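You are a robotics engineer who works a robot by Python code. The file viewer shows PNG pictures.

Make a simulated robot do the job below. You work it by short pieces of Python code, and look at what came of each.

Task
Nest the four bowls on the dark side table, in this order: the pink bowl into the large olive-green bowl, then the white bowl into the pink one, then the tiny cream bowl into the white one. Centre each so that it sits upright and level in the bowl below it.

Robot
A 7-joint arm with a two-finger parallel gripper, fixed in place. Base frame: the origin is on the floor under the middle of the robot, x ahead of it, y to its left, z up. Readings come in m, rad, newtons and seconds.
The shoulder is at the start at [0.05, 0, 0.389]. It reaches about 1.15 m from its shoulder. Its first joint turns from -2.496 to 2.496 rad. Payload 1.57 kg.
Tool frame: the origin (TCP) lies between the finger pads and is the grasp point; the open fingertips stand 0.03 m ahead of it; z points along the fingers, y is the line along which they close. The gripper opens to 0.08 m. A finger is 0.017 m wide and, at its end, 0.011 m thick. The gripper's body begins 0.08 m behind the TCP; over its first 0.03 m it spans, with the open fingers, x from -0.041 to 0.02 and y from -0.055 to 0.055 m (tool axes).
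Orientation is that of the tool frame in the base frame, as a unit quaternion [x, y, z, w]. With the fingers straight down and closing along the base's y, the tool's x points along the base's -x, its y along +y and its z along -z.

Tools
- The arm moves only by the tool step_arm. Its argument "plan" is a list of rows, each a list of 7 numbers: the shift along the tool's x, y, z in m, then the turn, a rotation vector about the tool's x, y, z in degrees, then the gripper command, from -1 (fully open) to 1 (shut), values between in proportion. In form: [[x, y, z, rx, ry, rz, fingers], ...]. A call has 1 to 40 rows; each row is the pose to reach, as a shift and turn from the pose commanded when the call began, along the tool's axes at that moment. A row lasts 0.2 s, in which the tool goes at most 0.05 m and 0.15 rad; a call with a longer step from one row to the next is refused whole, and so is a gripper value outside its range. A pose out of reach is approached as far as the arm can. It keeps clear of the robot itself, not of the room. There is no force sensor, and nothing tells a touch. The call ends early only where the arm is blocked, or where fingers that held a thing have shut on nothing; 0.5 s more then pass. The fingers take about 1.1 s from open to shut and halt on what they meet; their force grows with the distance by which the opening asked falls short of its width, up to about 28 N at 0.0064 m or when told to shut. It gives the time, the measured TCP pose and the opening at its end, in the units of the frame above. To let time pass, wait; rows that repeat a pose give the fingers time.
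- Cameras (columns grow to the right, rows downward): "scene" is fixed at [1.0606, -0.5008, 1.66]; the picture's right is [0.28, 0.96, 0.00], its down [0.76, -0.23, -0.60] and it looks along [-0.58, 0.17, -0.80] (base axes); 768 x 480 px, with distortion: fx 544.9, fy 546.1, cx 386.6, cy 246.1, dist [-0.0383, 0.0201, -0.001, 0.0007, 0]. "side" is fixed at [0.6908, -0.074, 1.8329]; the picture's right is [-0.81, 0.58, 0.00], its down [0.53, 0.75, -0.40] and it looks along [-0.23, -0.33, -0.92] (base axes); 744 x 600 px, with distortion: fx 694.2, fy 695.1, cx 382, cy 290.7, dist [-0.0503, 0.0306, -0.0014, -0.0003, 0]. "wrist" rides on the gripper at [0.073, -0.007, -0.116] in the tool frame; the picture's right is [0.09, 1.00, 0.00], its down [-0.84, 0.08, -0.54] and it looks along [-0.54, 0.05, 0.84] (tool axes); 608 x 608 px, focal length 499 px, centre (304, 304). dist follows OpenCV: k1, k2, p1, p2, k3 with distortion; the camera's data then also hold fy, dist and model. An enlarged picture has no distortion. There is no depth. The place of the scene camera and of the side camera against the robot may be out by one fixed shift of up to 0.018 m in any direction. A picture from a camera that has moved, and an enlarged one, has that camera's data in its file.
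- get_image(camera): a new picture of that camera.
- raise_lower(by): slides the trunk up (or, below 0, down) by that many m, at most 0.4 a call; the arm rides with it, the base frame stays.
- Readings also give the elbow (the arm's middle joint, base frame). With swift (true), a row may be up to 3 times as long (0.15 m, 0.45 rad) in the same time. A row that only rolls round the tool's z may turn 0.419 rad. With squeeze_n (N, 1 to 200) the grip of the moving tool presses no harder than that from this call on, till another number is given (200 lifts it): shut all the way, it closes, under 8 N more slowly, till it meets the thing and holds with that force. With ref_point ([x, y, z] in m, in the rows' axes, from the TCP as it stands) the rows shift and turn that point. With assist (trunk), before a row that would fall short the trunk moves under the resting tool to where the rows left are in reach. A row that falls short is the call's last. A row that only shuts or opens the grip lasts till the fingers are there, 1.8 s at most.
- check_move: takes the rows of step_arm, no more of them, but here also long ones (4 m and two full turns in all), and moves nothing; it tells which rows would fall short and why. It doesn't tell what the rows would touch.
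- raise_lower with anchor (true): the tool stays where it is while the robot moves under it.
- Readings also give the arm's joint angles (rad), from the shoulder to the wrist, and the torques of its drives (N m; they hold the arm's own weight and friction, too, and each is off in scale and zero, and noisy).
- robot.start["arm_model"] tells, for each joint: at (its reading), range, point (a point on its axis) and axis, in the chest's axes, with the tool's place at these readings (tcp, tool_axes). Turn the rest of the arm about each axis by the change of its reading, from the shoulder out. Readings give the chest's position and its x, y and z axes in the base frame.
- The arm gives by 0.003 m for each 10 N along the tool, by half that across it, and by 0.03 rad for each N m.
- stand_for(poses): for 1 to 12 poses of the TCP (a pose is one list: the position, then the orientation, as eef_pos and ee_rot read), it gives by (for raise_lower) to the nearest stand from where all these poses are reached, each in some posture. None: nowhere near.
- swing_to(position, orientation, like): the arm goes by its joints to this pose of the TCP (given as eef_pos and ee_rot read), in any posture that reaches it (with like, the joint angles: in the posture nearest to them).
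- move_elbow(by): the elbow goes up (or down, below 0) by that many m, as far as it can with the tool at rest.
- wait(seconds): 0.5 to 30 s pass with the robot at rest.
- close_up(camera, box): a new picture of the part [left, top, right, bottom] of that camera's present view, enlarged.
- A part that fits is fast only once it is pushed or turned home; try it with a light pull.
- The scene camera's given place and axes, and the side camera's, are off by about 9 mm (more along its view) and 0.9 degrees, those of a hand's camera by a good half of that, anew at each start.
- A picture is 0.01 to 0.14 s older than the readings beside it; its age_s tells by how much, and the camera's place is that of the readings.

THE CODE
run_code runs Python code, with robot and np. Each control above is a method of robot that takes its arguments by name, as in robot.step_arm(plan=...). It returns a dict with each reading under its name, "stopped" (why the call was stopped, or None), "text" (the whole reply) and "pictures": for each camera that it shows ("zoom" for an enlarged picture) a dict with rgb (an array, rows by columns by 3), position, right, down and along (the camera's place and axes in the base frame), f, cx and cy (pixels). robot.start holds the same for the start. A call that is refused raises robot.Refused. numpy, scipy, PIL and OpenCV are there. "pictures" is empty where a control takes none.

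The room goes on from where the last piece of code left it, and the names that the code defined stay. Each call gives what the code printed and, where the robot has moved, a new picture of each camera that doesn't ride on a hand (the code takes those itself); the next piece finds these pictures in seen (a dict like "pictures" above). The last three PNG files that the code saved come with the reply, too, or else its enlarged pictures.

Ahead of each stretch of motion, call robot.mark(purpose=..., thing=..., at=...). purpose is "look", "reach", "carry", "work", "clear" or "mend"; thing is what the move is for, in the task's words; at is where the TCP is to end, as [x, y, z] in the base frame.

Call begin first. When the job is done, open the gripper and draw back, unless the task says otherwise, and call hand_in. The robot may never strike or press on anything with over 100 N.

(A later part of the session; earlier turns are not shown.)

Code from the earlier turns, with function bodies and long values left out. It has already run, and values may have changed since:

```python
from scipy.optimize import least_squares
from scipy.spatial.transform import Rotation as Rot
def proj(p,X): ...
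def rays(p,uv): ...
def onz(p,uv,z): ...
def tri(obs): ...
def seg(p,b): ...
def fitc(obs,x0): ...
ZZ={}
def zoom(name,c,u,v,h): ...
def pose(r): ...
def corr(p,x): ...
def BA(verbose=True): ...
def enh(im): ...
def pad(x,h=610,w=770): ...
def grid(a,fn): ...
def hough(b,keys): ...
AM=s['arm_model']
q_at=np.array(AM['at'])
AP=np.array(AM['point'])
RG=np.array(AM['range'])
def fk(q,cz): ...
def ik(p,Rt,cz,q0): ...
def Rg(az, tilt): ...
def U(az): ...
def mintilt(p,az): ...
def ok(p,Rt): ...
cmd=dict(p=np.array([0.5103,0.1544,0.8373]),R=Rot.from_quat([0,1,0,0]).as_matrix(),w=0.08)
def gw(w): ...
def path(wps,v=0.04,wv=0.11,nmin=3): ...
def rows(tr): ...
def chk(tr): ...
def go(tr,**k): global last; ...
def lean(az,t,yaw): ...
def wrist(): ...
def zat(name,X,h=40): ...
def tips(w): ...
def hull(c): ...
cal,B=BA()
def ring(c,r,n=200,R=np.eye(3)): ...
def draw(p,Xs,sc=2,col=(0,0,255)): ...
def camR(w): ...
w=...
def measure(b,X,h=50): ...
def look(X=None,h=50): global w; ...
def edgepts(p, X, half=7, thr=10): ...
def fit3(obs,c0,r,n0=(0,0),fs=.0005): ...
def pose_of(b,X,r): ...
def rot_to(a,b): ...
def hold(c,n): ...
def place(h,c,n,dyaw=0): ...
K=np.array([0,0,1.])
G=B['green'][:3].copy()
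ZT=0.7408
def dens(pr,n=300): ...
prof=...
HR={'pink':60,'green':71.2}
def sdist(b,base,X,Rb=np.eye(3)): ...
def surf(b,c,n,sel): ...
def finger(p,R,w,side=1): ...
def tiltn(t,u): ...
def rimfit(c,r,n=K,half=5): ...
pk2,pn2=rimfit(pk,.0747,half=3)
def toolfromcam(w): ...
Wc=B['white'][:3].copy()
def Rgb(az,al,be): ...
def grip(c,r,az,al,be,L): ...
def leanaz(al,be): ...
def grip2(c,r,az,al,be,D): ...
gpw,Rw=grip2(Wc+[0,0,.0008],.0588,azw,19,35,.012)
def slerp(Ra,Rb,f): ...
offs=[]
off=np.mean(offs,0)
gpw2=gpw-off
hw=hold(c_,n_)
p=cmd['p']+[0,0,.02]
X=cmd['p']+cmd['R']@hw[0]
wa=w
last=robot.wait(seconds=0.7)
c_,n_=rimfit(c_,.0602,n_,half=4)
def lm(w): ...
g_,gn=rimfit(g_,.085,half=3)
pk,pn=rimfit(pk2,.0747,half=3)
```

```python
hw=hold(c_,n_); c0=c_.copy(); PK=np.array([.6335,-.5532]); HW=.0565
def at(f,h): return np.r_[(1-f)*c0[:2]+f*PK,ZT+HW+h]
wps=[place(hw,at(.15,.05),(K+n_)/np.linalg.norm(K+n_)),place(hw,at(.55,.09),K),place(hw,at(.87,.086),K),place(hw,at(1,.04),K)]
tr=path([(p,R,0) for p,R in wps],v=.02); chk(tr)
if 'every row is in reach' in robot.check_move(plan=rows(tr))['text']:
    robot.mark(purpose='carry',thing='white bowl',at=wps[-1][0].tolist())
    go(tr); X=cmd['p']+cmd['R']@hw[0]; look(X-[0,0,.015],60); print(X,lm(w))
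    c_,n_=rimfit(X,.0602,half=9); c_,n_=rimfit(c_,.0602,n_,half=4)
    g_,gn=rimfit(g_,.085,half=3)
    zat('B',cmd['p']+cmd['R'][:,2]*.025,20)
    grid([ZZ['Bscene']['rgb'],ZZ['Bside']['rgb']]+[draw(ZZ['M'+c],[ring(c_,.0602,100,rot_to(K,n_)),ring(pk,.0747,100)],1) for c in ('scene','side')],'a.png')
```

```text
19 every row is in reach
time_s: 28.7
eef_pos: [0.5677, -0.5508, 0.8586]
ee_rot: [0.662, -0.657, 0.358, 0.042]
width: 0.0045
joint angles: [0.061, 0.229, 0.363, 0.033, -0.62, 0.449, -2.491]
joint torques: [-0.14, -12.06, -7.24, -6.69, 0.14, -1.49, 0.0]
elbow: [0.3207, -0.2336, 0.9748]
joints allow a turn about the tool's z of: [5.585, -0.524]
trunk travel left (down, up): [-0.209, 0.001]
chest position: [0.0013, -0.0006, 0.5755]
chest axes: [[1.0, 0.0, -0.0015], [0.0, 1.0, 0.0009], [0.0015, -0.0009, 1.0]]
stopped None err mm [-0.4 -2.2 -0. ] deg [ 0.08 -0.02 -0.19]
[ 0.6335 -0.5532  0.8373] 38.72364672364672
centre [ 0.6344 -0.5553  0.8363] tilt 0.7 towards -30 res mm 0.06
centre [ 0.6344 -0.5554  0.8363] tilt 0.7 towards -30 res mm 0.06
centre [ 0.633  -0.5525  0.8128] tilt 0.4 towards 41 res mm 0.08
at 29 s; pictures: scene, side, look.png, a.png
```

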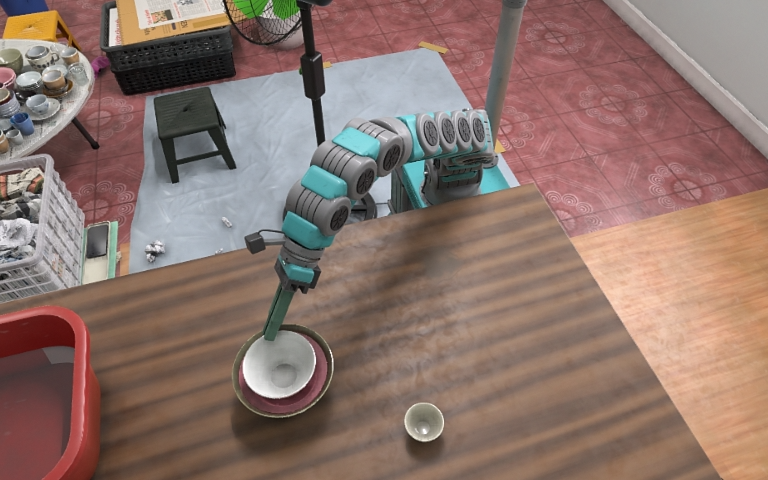

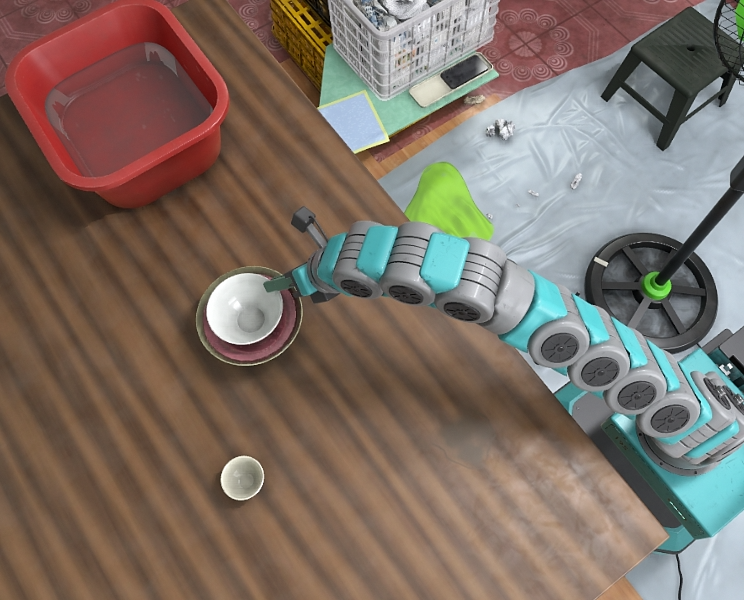

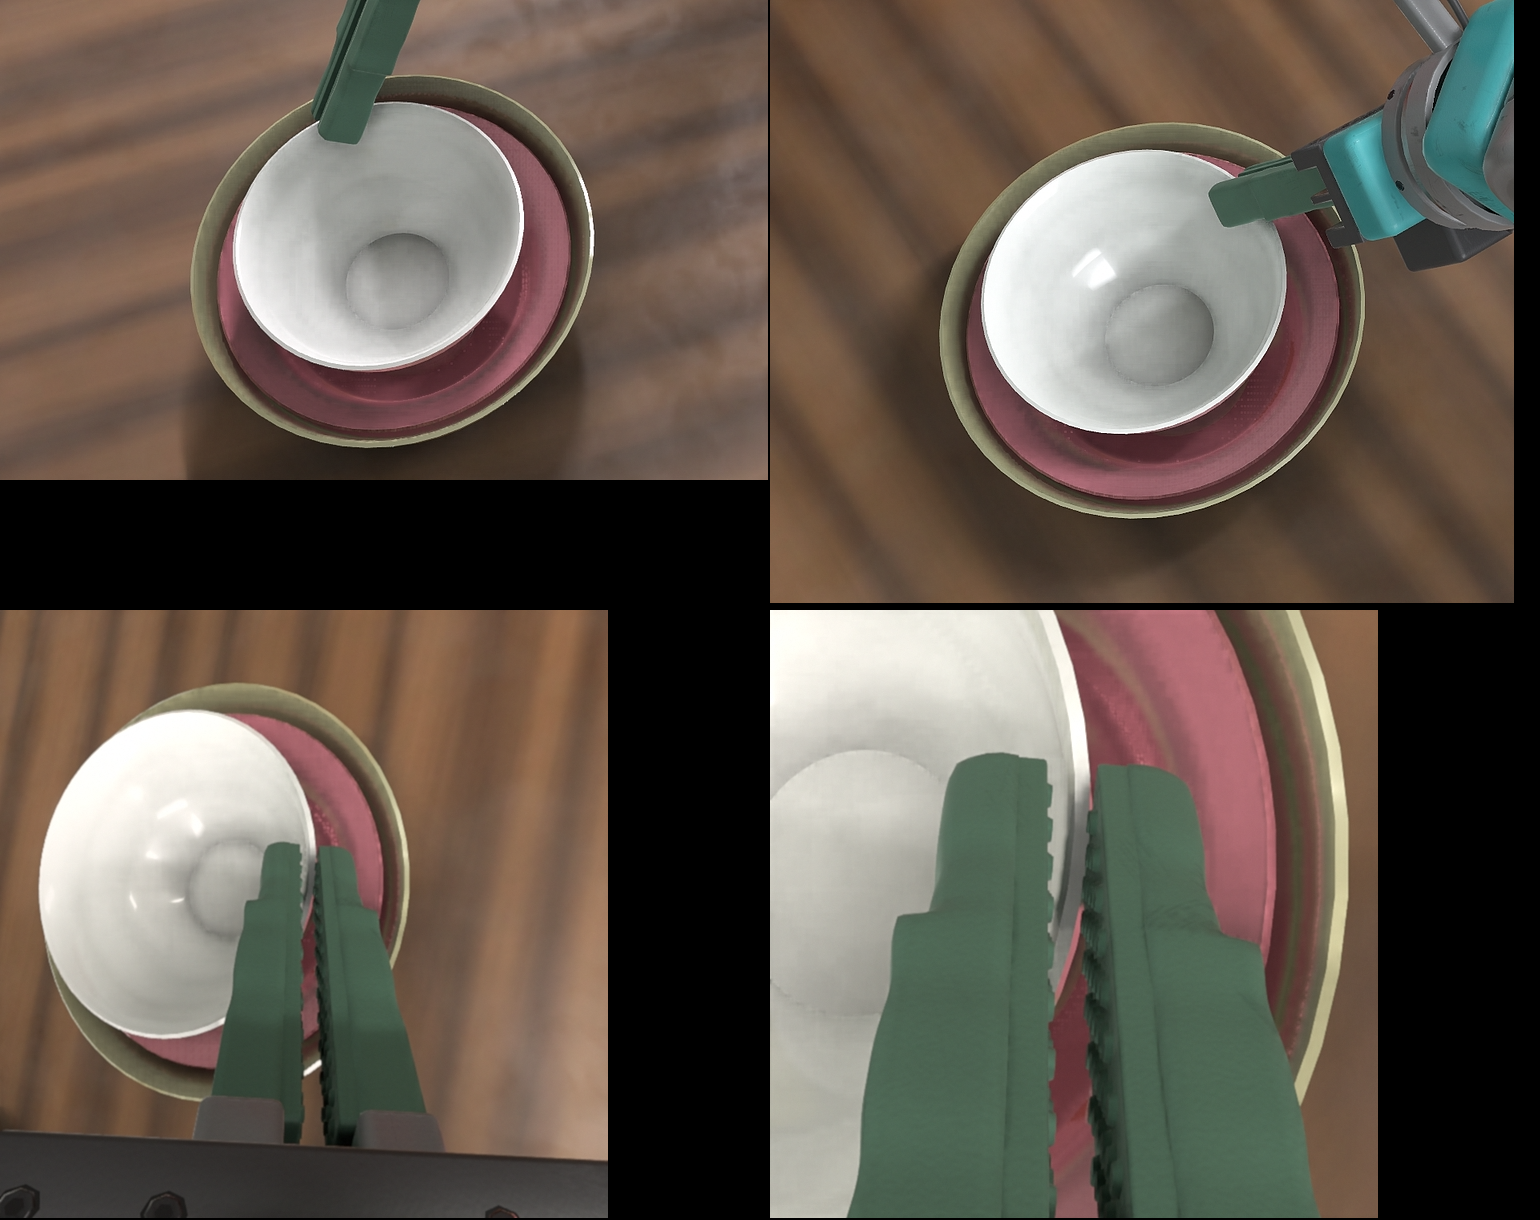

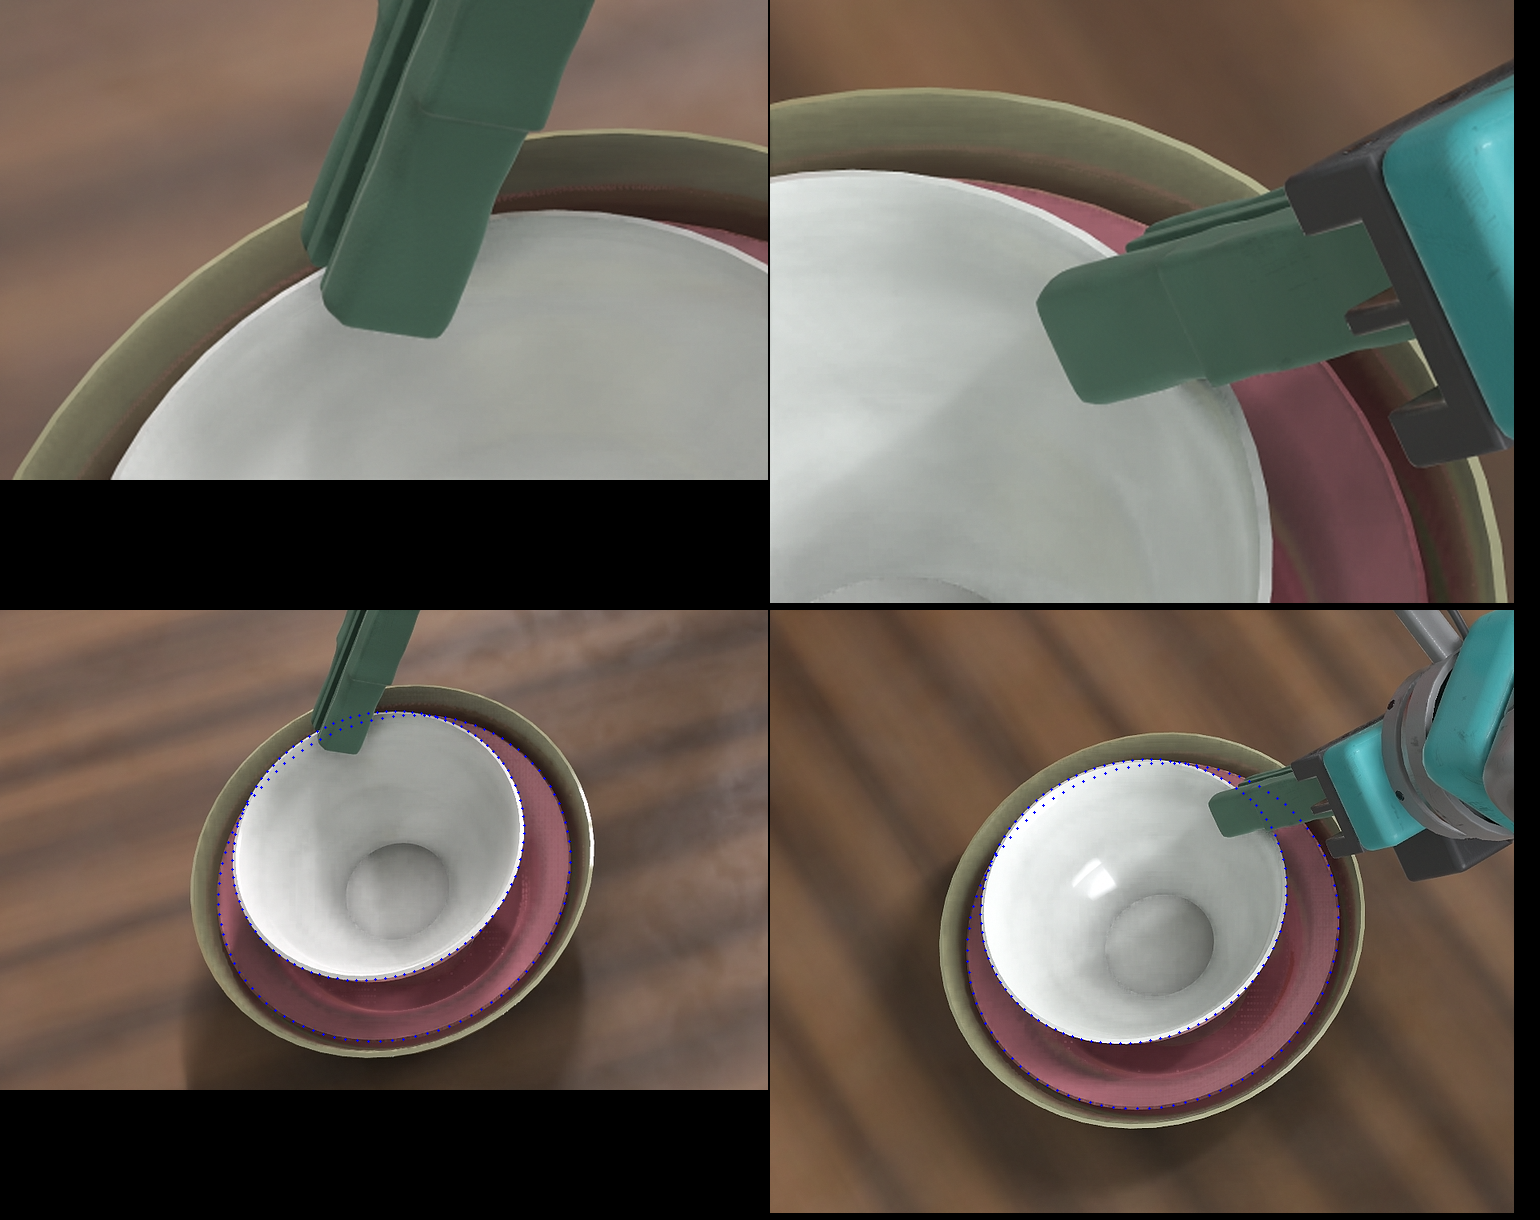

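```python
off2=off+np.array([-.0005,.0007,.0005])+np.array([.0009,-.0022,-.0003])
hw=hold(c_,n_)
prof['white']=[(0,5),(22,5),(38,19),(50,37),(54,46),(57.7,57.5),(60.2,56.5),(60,55),(57,47),(54.9,41),(53.5,38),(50,32),(41,19),(24,3),(22,0),(0,0)]; HR['white']=56.5
Pb=np.r_[PK,.8048-.06]; Gb=np.r_[g_[:2],ZT]
for h in range(22,6,-2):
    c=np.r_[PK,ZT+HW+h/1e3]; p,R=place(hw,c,K)
    print(h,round(c[2],4),[round(sdist('pink',Pb,finger(p+off2,R,wd)).min(),1) for wd in (.0045,.013)],round(sdist('green',Gb,finger(p+off2,R,.013)).min(),1),round(sdist('pink',Pb,surf('white',c,K,prof['white'][7:-1])).min(),1))
```

```text
22 0.8193 [np.float64(3.7), np.float64(0.5)] 7.2 6.4
20 0.8173 [np.float64(2.1), np.float64(-1.3)] 6.1 5.4
18 0.8153 [np.float64(0.4), np.float64(-1.3)] 5.0 4.7
16 0.8133 [np.float64(-1.4), np.float64(-1.6)] 3.9 3.7
14 0.8113 [np.float64(-1.7), np.float64(-1.0)] 2.8 2.4
12 0.8093 [np.float64(-1.7), np.float64(-1.4)] 1.7 1.0
10 0.8073 [np.float64(-1.4), np.float64(-0.6)] 0.6 -1.0
8 0.8053 [np.float64(-1.5), np.float64(-1.8)] -0.3 -3.0
at 29 s; pictures: none, as the robot has not moved
```

```python
uw=U(5)
c=np.r_[PK,ZT+HW+.0175]+uw*.0007; p,R=place(hw,c,tiltn(-.5,uw))
tr=path([(p,R,0)],v=.007); chk(tr)
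robot.mark(purpose='carry',thing='white bowl',at=p.tolist())
go(tr); look(c,58); print(c,lm(w))
c_,n_=rimfit(c,.0602,half=9); c_,n_=rimfit(c_,.0602,n_,half=4); rimfit(pk,.0747,half=3); rimfit(g_,.085,half=3)
```

```text
6 every row is in reach
time_s: 30.6
eef_pos: [0.5666, -0.5479, 0.8347]
ee_rot: [0.659, -0.657, 0.365, 0.039]
width: 0.0045
joint angles: [-0.026, 0.188, 0.419, 0.079, -0.778, 0.401, -2.416]
joint torques: [0.36, -11.81, -8.12, -4.9, -0.26, -1.66, -0.05]
elbow: [0.2987, -0.2377, 0.9705]
joints allow a turn about the tool's z of: [5.585, -0.698]
trunk travel left (down, up): [-0.209, 0.001]
chest position: [0.0008, -0.0012, 0.5773]
chest axes: [[1.0, 0.0001, -0.0015], [-0.0001, 1.0, 0.0008], [0.0015, -0.0008, 1.0]]
stopped None err mm [-0.9 -1.7 -1.1] deg [-0.15 -0.02 -0.27]
[ 0.63419734 -0.55313899  0.8148    ] 19.519607843137255
centre [ 0.6339 -0.5521  0.8143] tilt 0.3 towards -161 res mm 0.07
centre [ 0.6339 -0.5521  0.8143] tilt 0.4 towards -166 res mm 0.07
centre [ 0.6339 -0.5532  0.8053] tilt 0.9 towards 37 res mm 0.10
centre [ 0.633  -0.5525  0.8128] tilt 0.4 towards 41 res mm 0.08
at 31 s; pictures: scene, side, look.png
```

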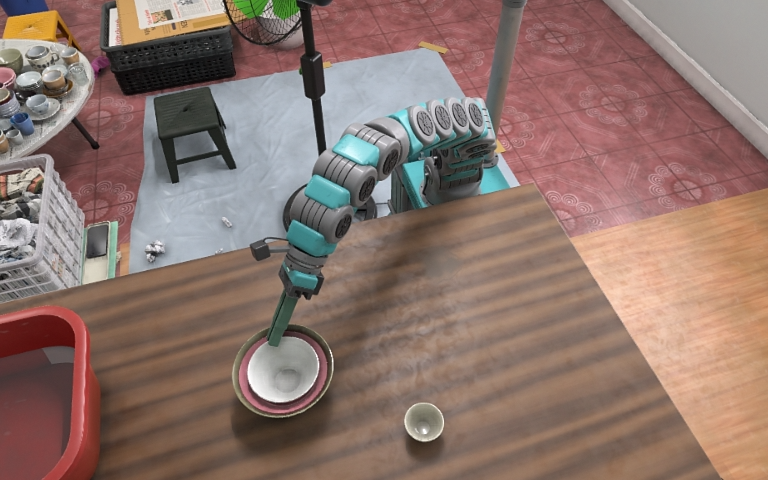

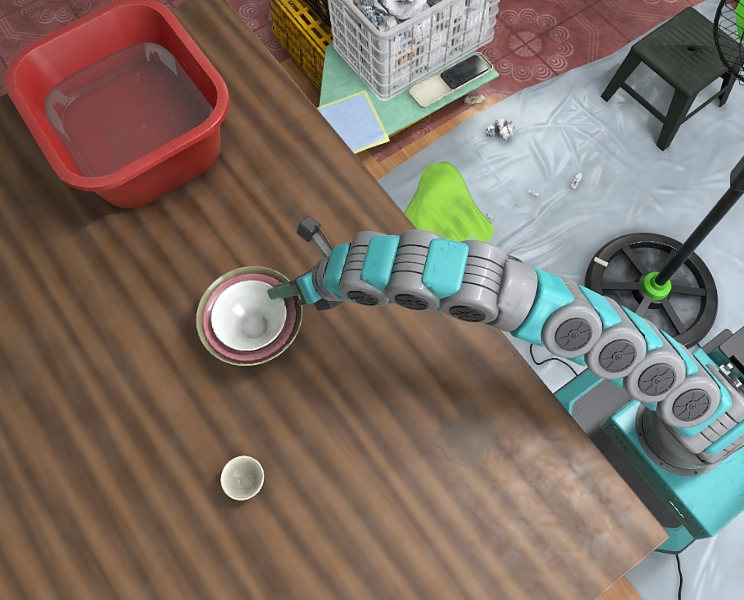

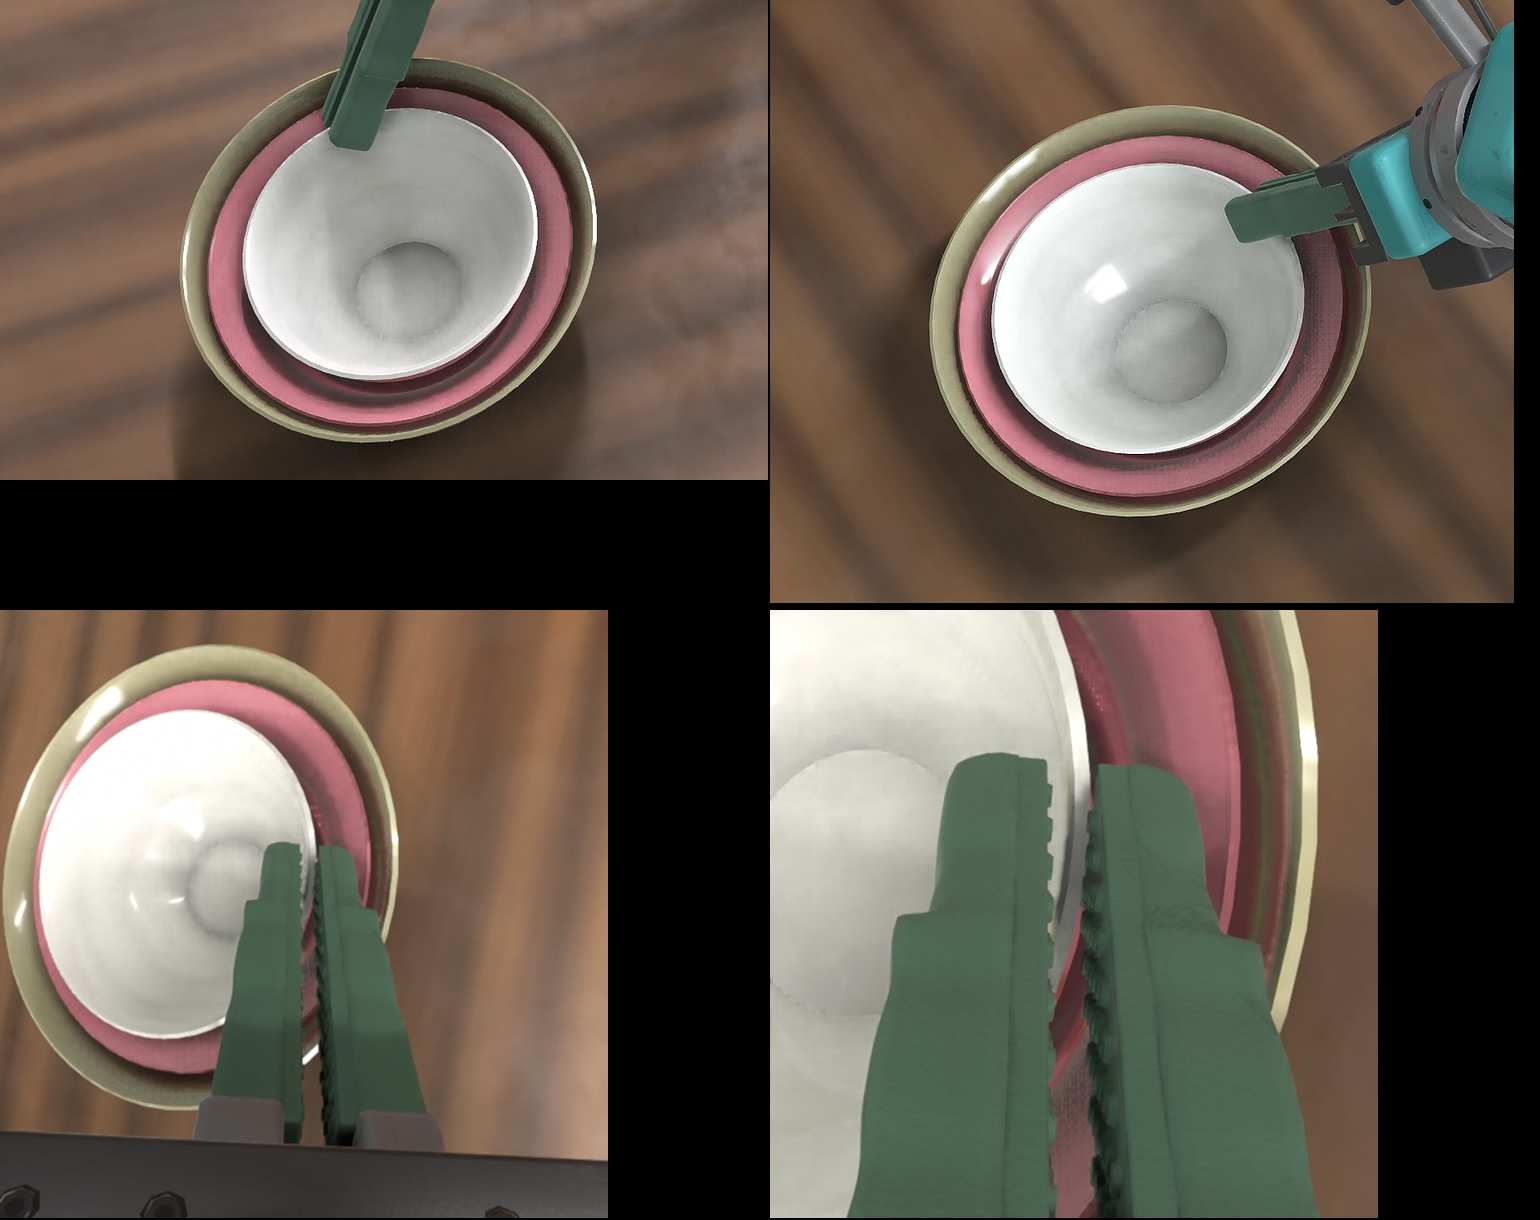

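```python
p0,R_=cmd['p'].copy(),cmd['R'].copy(); d=-R_[:,1]*.0024+np.array([0,-.0009,0])
robot.mark(purpose='clear',thing='white bowl',at=(p0+d).tolist())
go([(p0+d*.4,R_,.013),(p0+d,R_,.013)])
look(c,58)
wc,wn=rimfit(c-[0,0,.005],.0602,half=12); wc,wn=rimfit(wc,.0602,wn,half=4); rimfit(pk,.0747,half=3); rimfit(g_,.085,half=3)
```

```text
time_s: 32.3
eef_pos: [0.5689, -0.5481, 0.8372]
ee_rot: [0.658, -0.657, 0.366, 0.039]
width: 0.0136
joint angles: [-0.023, 0.194, 0.415, 0.073, -0.761, 0.403, -2.423]
joint torques: [-0.9, -8.51, -7.24, -1.22, 0.2, -0.41, -0.03]
elbow: [0.3067, -0.23, 0.9686]
joints allow a turn about the tool's z of: [5.585, -0.698]
trunk travel left (down, up): [-0.209, 0.001]
chest position: [0.0006, -0.0012, 0.5773]
chest axes: [[1.0, -0.0001, -0.0012], [0.0001, 1.0, 0.0007], [0.0012, -0.0007, 1.0]]
stopped None err mm [-0.7 -1.3  0.4] deg [-0.08  0.09 -0.19]
centre [ 0.6359 -0.5526  0.8065] tilt 0.6 towards -33 res mm 0.07
centre [ 0.6359 -0.5526  0.8065] tilt 0.5 towards -32 res mm 0.06
centre [ 0.6328 -0.5531  0.8058] tilt 1.3 towards 26 res mm 0.18
centre [ 0.6331 -0.5525  0.8129] tilt 0.4 towards 39 res mm 0.08
at 32 s; pictures: scene, side, look.png
```

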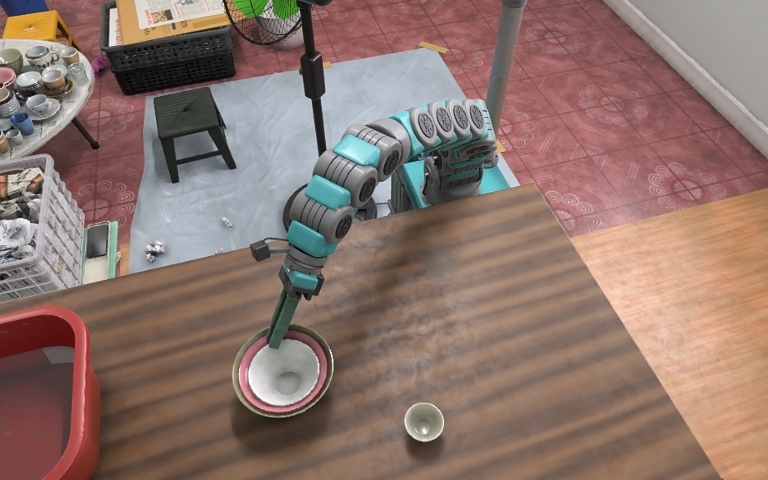

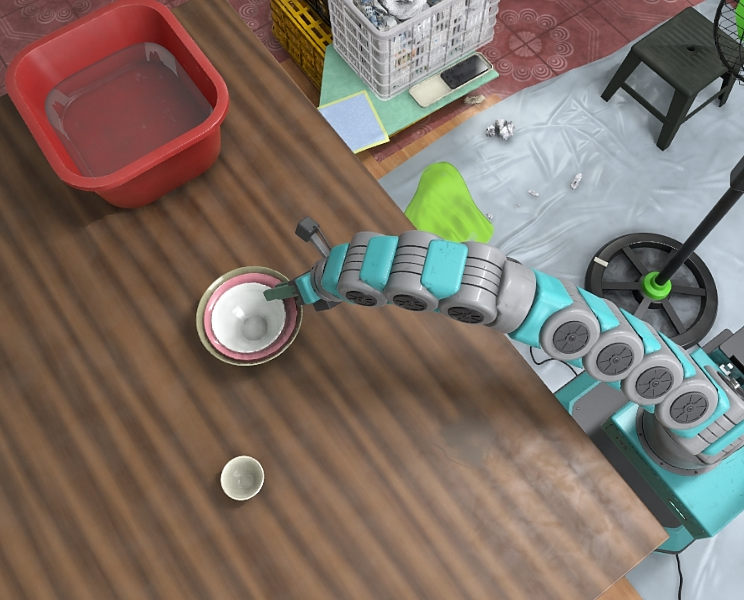

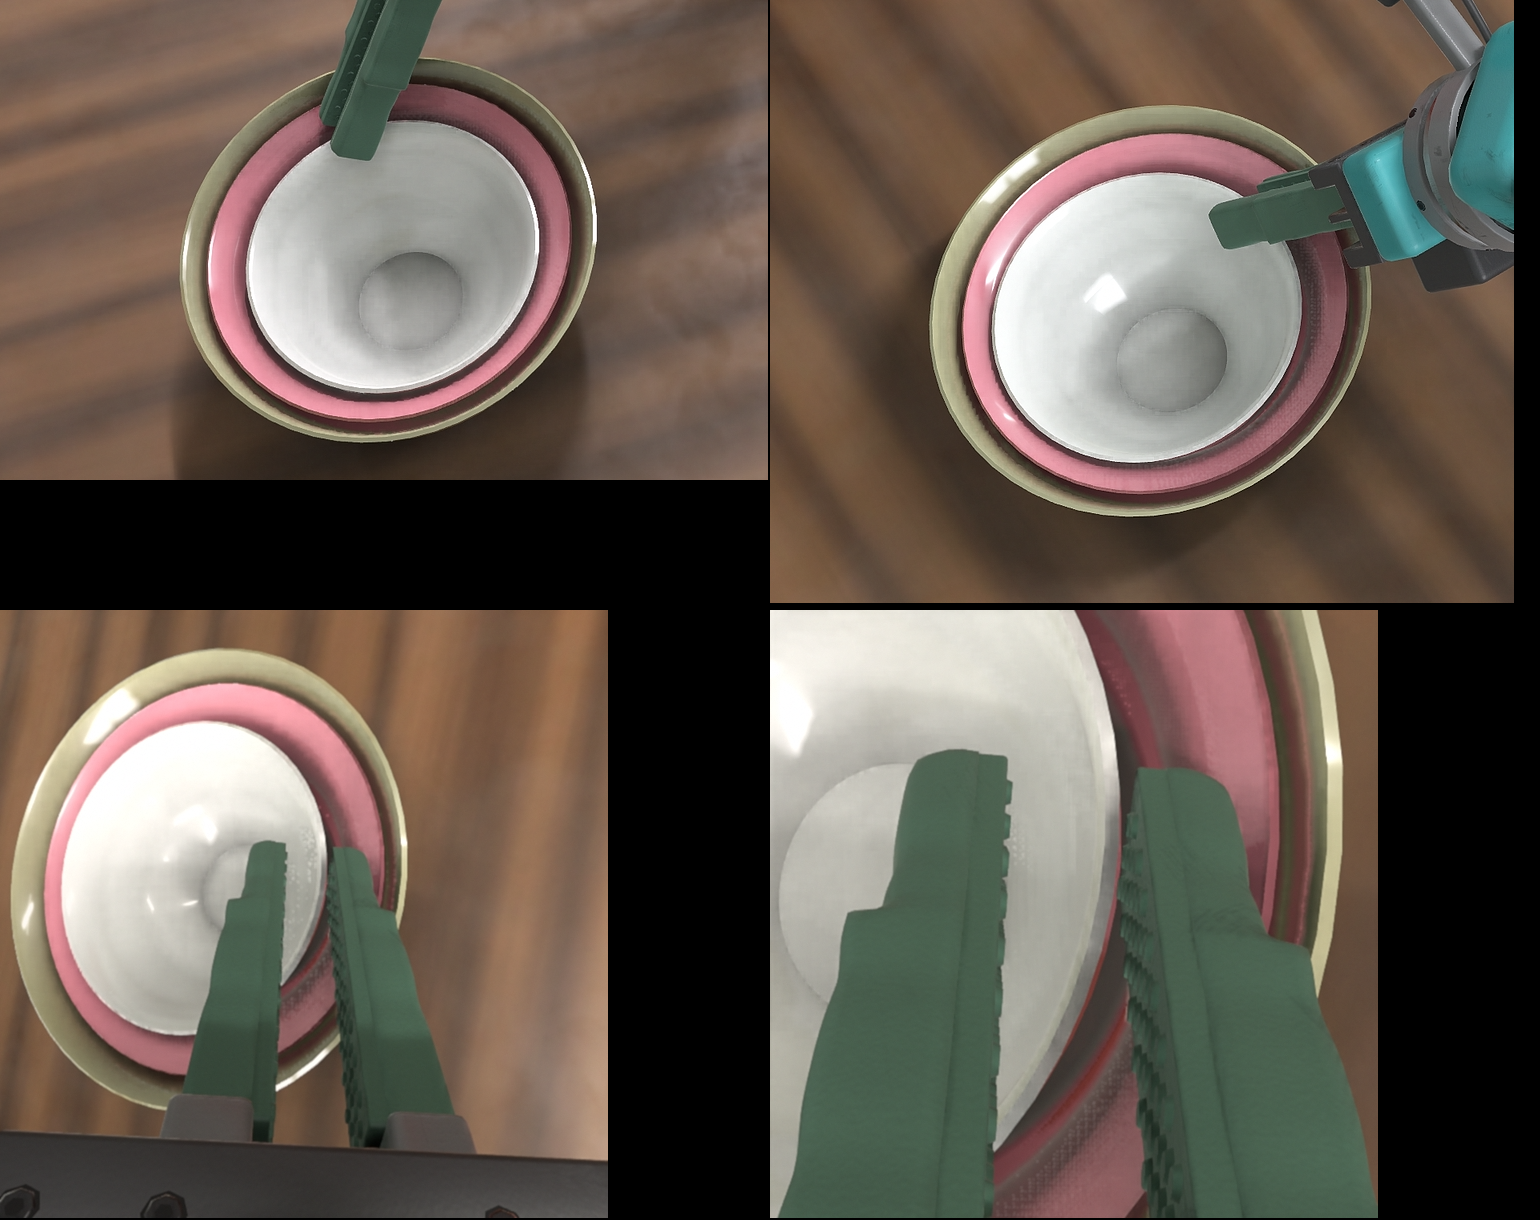

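```python
zat('M',B['cream'][:3],30); cc,cn=rimfit(B['cream'][:3],.0327,half=8)
def across(c,la,be=43,ds=.0055,db=.0062):
    R=Rgb(la+90,0,be); return c-R@np.array([-.0085+db,0,.029-ds]),R
WC=np.array([.6355,-.5526]); HC=.036
for la1,la2 in ((-30,-48),(-38,-56),(-45,-62)):
    pg,Rc=across(cc-off,la1)
    up=cmd['p']-cmd['R'][:,2]*.02+K*.02
    seq=[(up,cmd['R'],.02),(pg-Rc[:,2]*.03+K*.01,Rc,.08),(pg,Rc,.08)]
    for f,h in ((.1,.04),(.45,.088),(.75,.088),(1,.05),(1,.012)):
        X=np.r_[(1-f)*cc[:2]+f*WC,ZT+HC+h]; seq.append((*across(X-off,la1+f*(la2-la1)),0))
    print(la1,la2); chk(seq)
Wb=wc-K*HW
p,R=across(np.r_[WC,Wb[2]+.005+HC],-56)
print([round(sdist('white',Wb,finger(p,R,wd,sd)).min(),1) for wd in (.064,.070) for sd in (1,-1)])
```

```text
centre [ 0.7755 -0.348   0.7765] tilt 0.3 towards -107 res mm 0.08
-30 -48
8 every row is in reach
-38 -56
8 every row is in reach
-45 -62
8 every row is in reach
[np.float64(4.8), np.float64(5.3), np.float64(2.3), np.float64(2.8)]
at 32 s; pictures: scene, side, 349_zoom.png, 350_zoom.png
```

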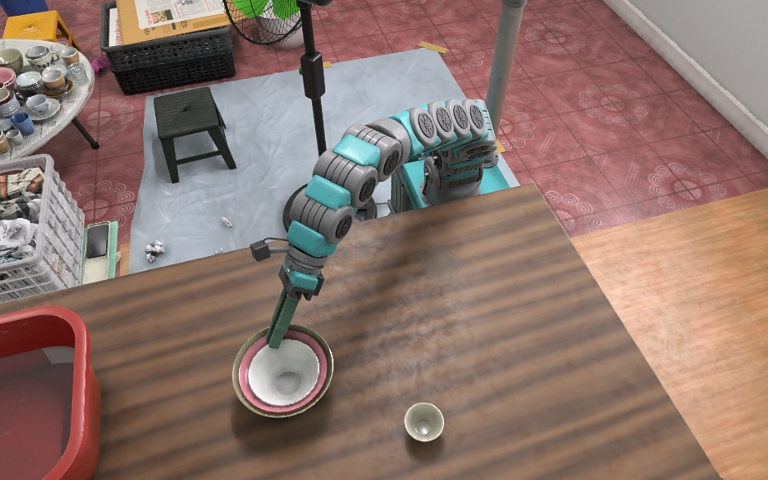

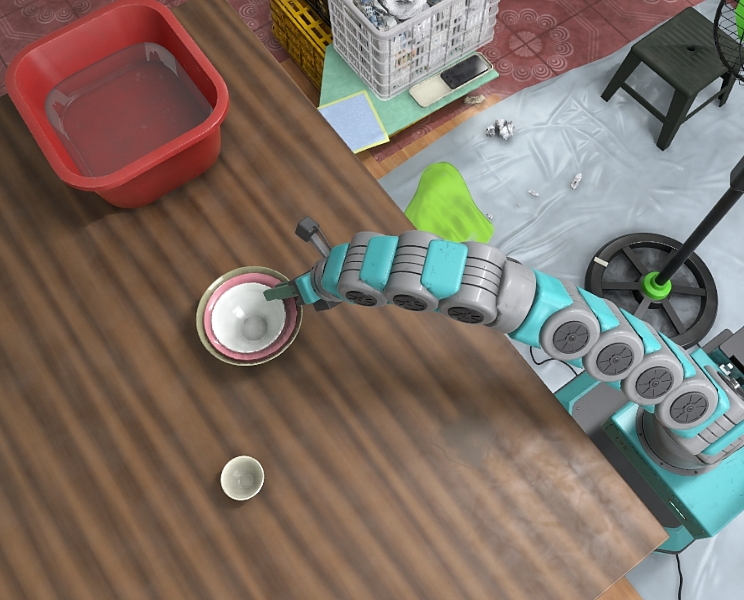

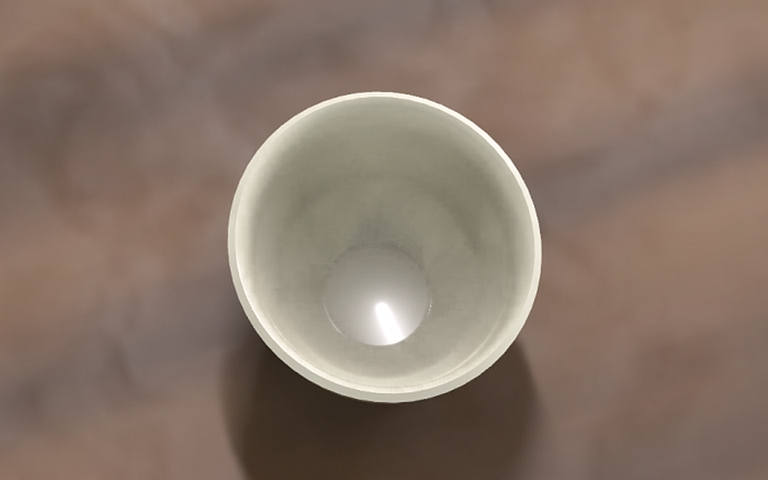

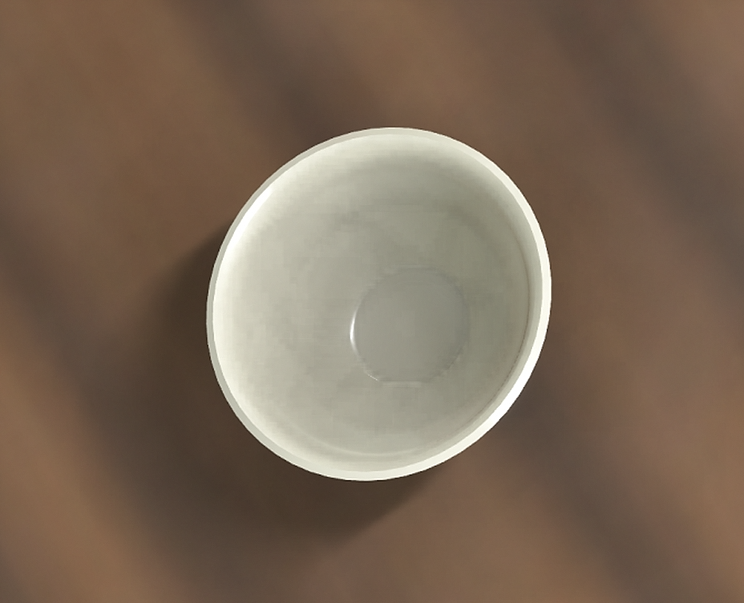

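```python
data=[([-0.394,0.117,0.037,0.202,-0.073,0.66,0.339],[0.5097,0.1546,0.8377],[0.2837,0.0745,1.0714]),
([0.628,-0.03,0.368,0.398,-1.166,0.311,-0.962],[0.3143,-0.518,0.8466],[0.0413,-0.2057,1.0286]),
([0.496,0.035,0.374,0.354,-1.101,0.29,-1.052],[0.4049,-0.536,0.8066],[0.1134,-0.245,1.012]),
([0.016,0.185,0.365,0.084,-0.681,0.433,-1.609],[0.5864,-0.5018,0.8579],[0.303,-0.2194,0.9946]),
([0.061,-0.002,0.148,0.393,-0.876,0.398,-1.552],[0.5116,-0.255,0.8395],[0.1891,-0.0854,1.0703]),
([0.061,0.229,0.363,0.033,-0.62,0.449,-2.491],[0.5677,-0.5508,0.8586],[0.3207,-0.2336,0.9748]),
([-0.023,0.194,0.415,0.073,-0.761,0.403,-2.423],[0.5689,-0.5481,0.8372],[0.3067,-0.23,0.9686])]
def fk2(q,a):
    R=Rot.from_euler('z',-q[0]).as_matrix(); p=np.array([.05,0,a[0]]); P=[]
    for ax,ang,L in [('y',q[1],a[1]),('y',q[1],a[1]),('y',q[1],a[2]),('x',q[2],a[3]),('x',q[2],a[4]),('y',q[3],a[5]),('y',q[3],a[5]),('y',q[3],a[5]),('y',q[3],a[6]/2),('z',q[4],a[6]/2),('y',q[5],a[7]),('y',q[5],a[7]),('y',q[5],a[8]),('z',q[6],0)]:
        P.append(p); R=R@Rot.from_euler(ax,ang).as_matrix(); p=p+R[:,2]*L
    return p,R,np.array(P)
a0=np.array([.6,.06,.07,.07,.07,.07,.11,.07,.215])
def rr(a):
    o=[0.02*(a-a0)]
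    for q,t,e in data:
        p,R,P=fk2(q,a); o+=[p-t,P[8]-e]
    P=fk2(q_at,a)[2]
    for i,j in ((1,2),(2,4),(5,12)): o.append(P[j]-AP[i]-[0,0,.5763])
    return np.concatenate(o)
f=least_squares(rr,a0); aa=f.x; print(aa.round(3),abs(f.fun).max())
Rfix=fk2(q_at,aa)[1].T@np.array(AM['tool_axes']).T
def ik2(p,Rt,q0):
    def res(q):
        a,b,_=fk2(q,aa); return np.r_[(a-p)*10,Rot.from_matrix(b@Rfix@Rt.T).as_rotvec()*3,0.03*(q-q0)]
    r=least_squares(res,np.clip(q0,RG[:,0]+1e-3,RG[:,1]-1e-3),bounds=(RG[:,0],RG[:,1])); return r.x,np.linalg.norm(r.fun[:6])
def clr(q):
    P=fk2(q,aa)[2][:10]; return np.hypot(np.maximum(0.30-P[:,0],0),np.maximum(P[:,2]-.742,0)).round(3)
for q,_,_ in data[-2:]: print('past',clr(q))
for be,la1,la2 in ((43,-45,-62),(43,-38,-56),(48,-42,-58)):
    q=np.array(last['joint angles']); print(be,la1,la2)
    for f_,h in ((0,.03),(0,0),(.1,.04),(.45,.088),(.75,.088),(1,.05),(1,.012)):
        p,R=across(np.r_[(1-f_)*cc[:2]+f_*WC,ZT+HC+h]-off,la1+f_*(la2-la1),be); q,e=ik2(p,R,q); print('  ',q.round(2),round(e,3),clr(q).min(),clr(q).argmin())
```

```text
[0.574 0.071 0.075 0.07  0.073 0.072 0.134 0.073 0.213] 0.0040159894460828904
past [0.25  0.234 0.202 0.157 0.137 0.143 0.165 0.196 0.232 0.265]
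past [0.25  0.236 0.209 0.171 0.157 0.163 0.179 0.201 0.229 0.255]
43 -45 -62
   [-0.04  0.28  0.2   0.06 -0.56  0.44 -2.79] 0.0 0.101 4
   [-0.04  0.26  0.22  0.11 -0.62  0.39 -2.71] 0.0 0.114 4
   [-0.    0.28  0.2   0.05 -0.55  0.45 -2.8 ] 0.0 0.101 4
   [ 0.29  0.34  0.09 -0.06 -0.39  0.55 -2.88] 0.001 0.073 5
   [ 0.44  0.35  0.06 -0.08 -0.36  0.56 -2.88] 0.001 0.069 5
   [ 0.44  0.29  0.11  0.05 -0.43  0.46 -2.79] 0.0 0.114 4
   [ 0.45  0.26  0.11  0.12 -0.47  0.39 -2.7 ] 0.0 0.13 4
43 -38 -56
   [-0.04  0.27  0.23  0.07 -0.5   0.41 -2.92] 0.001 0.112 4
   [-0.03  0.25  0.24  0.12 -0.56  0.37 -2.86] 0.0 0.123 4
   [-0.01  0.27  0.22  0.06 -0.5   0.43 -2.93] 0.0 0.111 4
   [ 0.21  0.31  0.15 -0.03 -0.36  0.52 -3.  ] 0.001 0.089 4
   [ 0.33  0.32  0.14 -0.04 -0.34  0.53 -3.  ] 0.0 0.087 5
   [ 0.33  0.28  0.19  0.04 -0.43  0.45 -2.94] 0.0 0.113 4
   [ 0.34  0.25  0.2   0.12 -0.5   0.38 -2.86] 0.0 0.131 4
48 -42 -58
   [-0.08  0.23  0.24  0.13 -0.71  0.35 -2.71] 0.0 0.132 4
   [-0.06  0.22  0.25  0.17 -0.76  0.32 -2.63] 0.0 0.139 4
   [-0.06  0.23  0.24  0.13 -0.7   0.36 -2.73] 0.0 0.133 4
   [ 0.02  0.26  0.24  0.05 -0.61  0.43 -2.88] 0.0 0.118 4
   [ 0.08  0.27  0.26  0.02 -0.6   0.44 -2.92] 0.0 0.112 4
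   [ 0.07  0.25  0.32  0.06 -0.7   0.39 -2.88] 0.0 0.122 4
   [ 0.05  0.23  0.35  0.12 -0.83  0.34 -2.77] 0.0 0.139 4
at 32 s; pictures: none, as the robot has not moved
```

```python
def trclr(tr):
    q=np.array(last['joint angles']); o=[]
    for p,R,_ in tr: q,e=ik2(p,R,q); o.append((clr(q).min(),q[6],e))
    o=np.array(o); print('min edge clearance',o[:,0].min(),'q7',o[:,1].min().round(2),'err',o[:,2].max().round(3)); return o[:,0].min()
pg,Rc=across(cc-off,-42,46)
prec=pg-Rc[:,2]*.015+K*.012
R_=cmd['R'].copy(); up=cmd['p']-R_[:,2]*.025+K*.01
mid=.45*up+.55*prec; mid[2]=.858
tr=path([(up,R_,.016,1.5),(mid,slerp(R_,Rc,.6),.06),(prec,Rc,.08)],v=.035)
chk(tr); m=trclr(tr)
print('finger/stack',[round(min(sdist('green',Gb,finger(p+off2,R,wd,sd)).min() for sd in (1,-1))) for p,R,wd in tr])
if m>.11 and 'every row is in reach' in robot.check_move(plan=rows(tr))['text']:
    robot.mark(purpose='reach',thing='tiny cream bowl',at=prec.tolist())
    go(tr); look(cc,40); cc,cn=rimfit(cc,.0327,half=6)
    zat('B',cmd['p']+cmd['R'][:,2]*.025,30)
    for k in ('scene','side'): print(k,(proj(corr(ZZ['B'+k],cal),tips(last['width'])+off)).round(0).tolist())
    grid([ZZ['Bscene']['rgb'],ZZ['Bside']['rgb']],'a.png')
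    zat('M',g_,58); wc,wn=rimfit(wc,.0602,wn,half=4); pk,pn=rimfit(pk,.0747,half=4); g_,gn=rimfit(g_,.085,half=3)
```

```text
12 every row is in reach
min edge clearance 0.136 q7 -2.71 err 0.0
finger/stack [8, 13, 15, 16, 17, 9, 16, 33, 57, 84, 103, 114]
time_s: 35.1
eef_pos: [0.756, -0.3331, 0.8225]
ee_rot: [0.86, -0.33, 0.365, 0.138]
width: 0.0788
joint angles: [-0.126, 0.225, 0.267, 0.134, -0.733, 0.363, -2.712]
joint torques: [0.27, -12.59, -4.54, -3.56, -0.66, -0.46, -0.03]
elbow: [0.3977, -0.117, 0.9718]
joints allow a turn about the tool's z of: [6.109, -0.175]
trunk travel left (down, up): [-0.209, 0.001]
chest position: [0.001, -0.0009, 0.5775]
chest axes: [[1.0, -0.0004, -0.0019], [0.0004, 1.0, 0.0], [0.0019, 0.0, 1.0]]
stopped None err mm [-1.5 -1.4  1.1] deg [ 0.21 -0.08  0.08]
centre [ 0.7754 -0.3479  0.7765] tilt 0.2 towards -124 res mm 0.09
scene [[186.0, 189.0], [209.0, 161.0], [544.0, 352.0], [561.0, 321.0]]
side [[380.0, 78.0], [454.0, 98.0], [294.0, 511.0], [371.0, 527.0]]
centre [ 0.6355 -0.5524  0.8063] tilt 0.2 towards -47 res mm 0.04
centre [ 0.6319 -0.5528  0.8055] tilt 0.8 towards 72 res mm 0.13
centre [ 0.633  -0.5525  0.8128] tilt 0.4 towards 42 res mm 0.08
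at 35 s; pictures: scene, side, look.png, a.png
```

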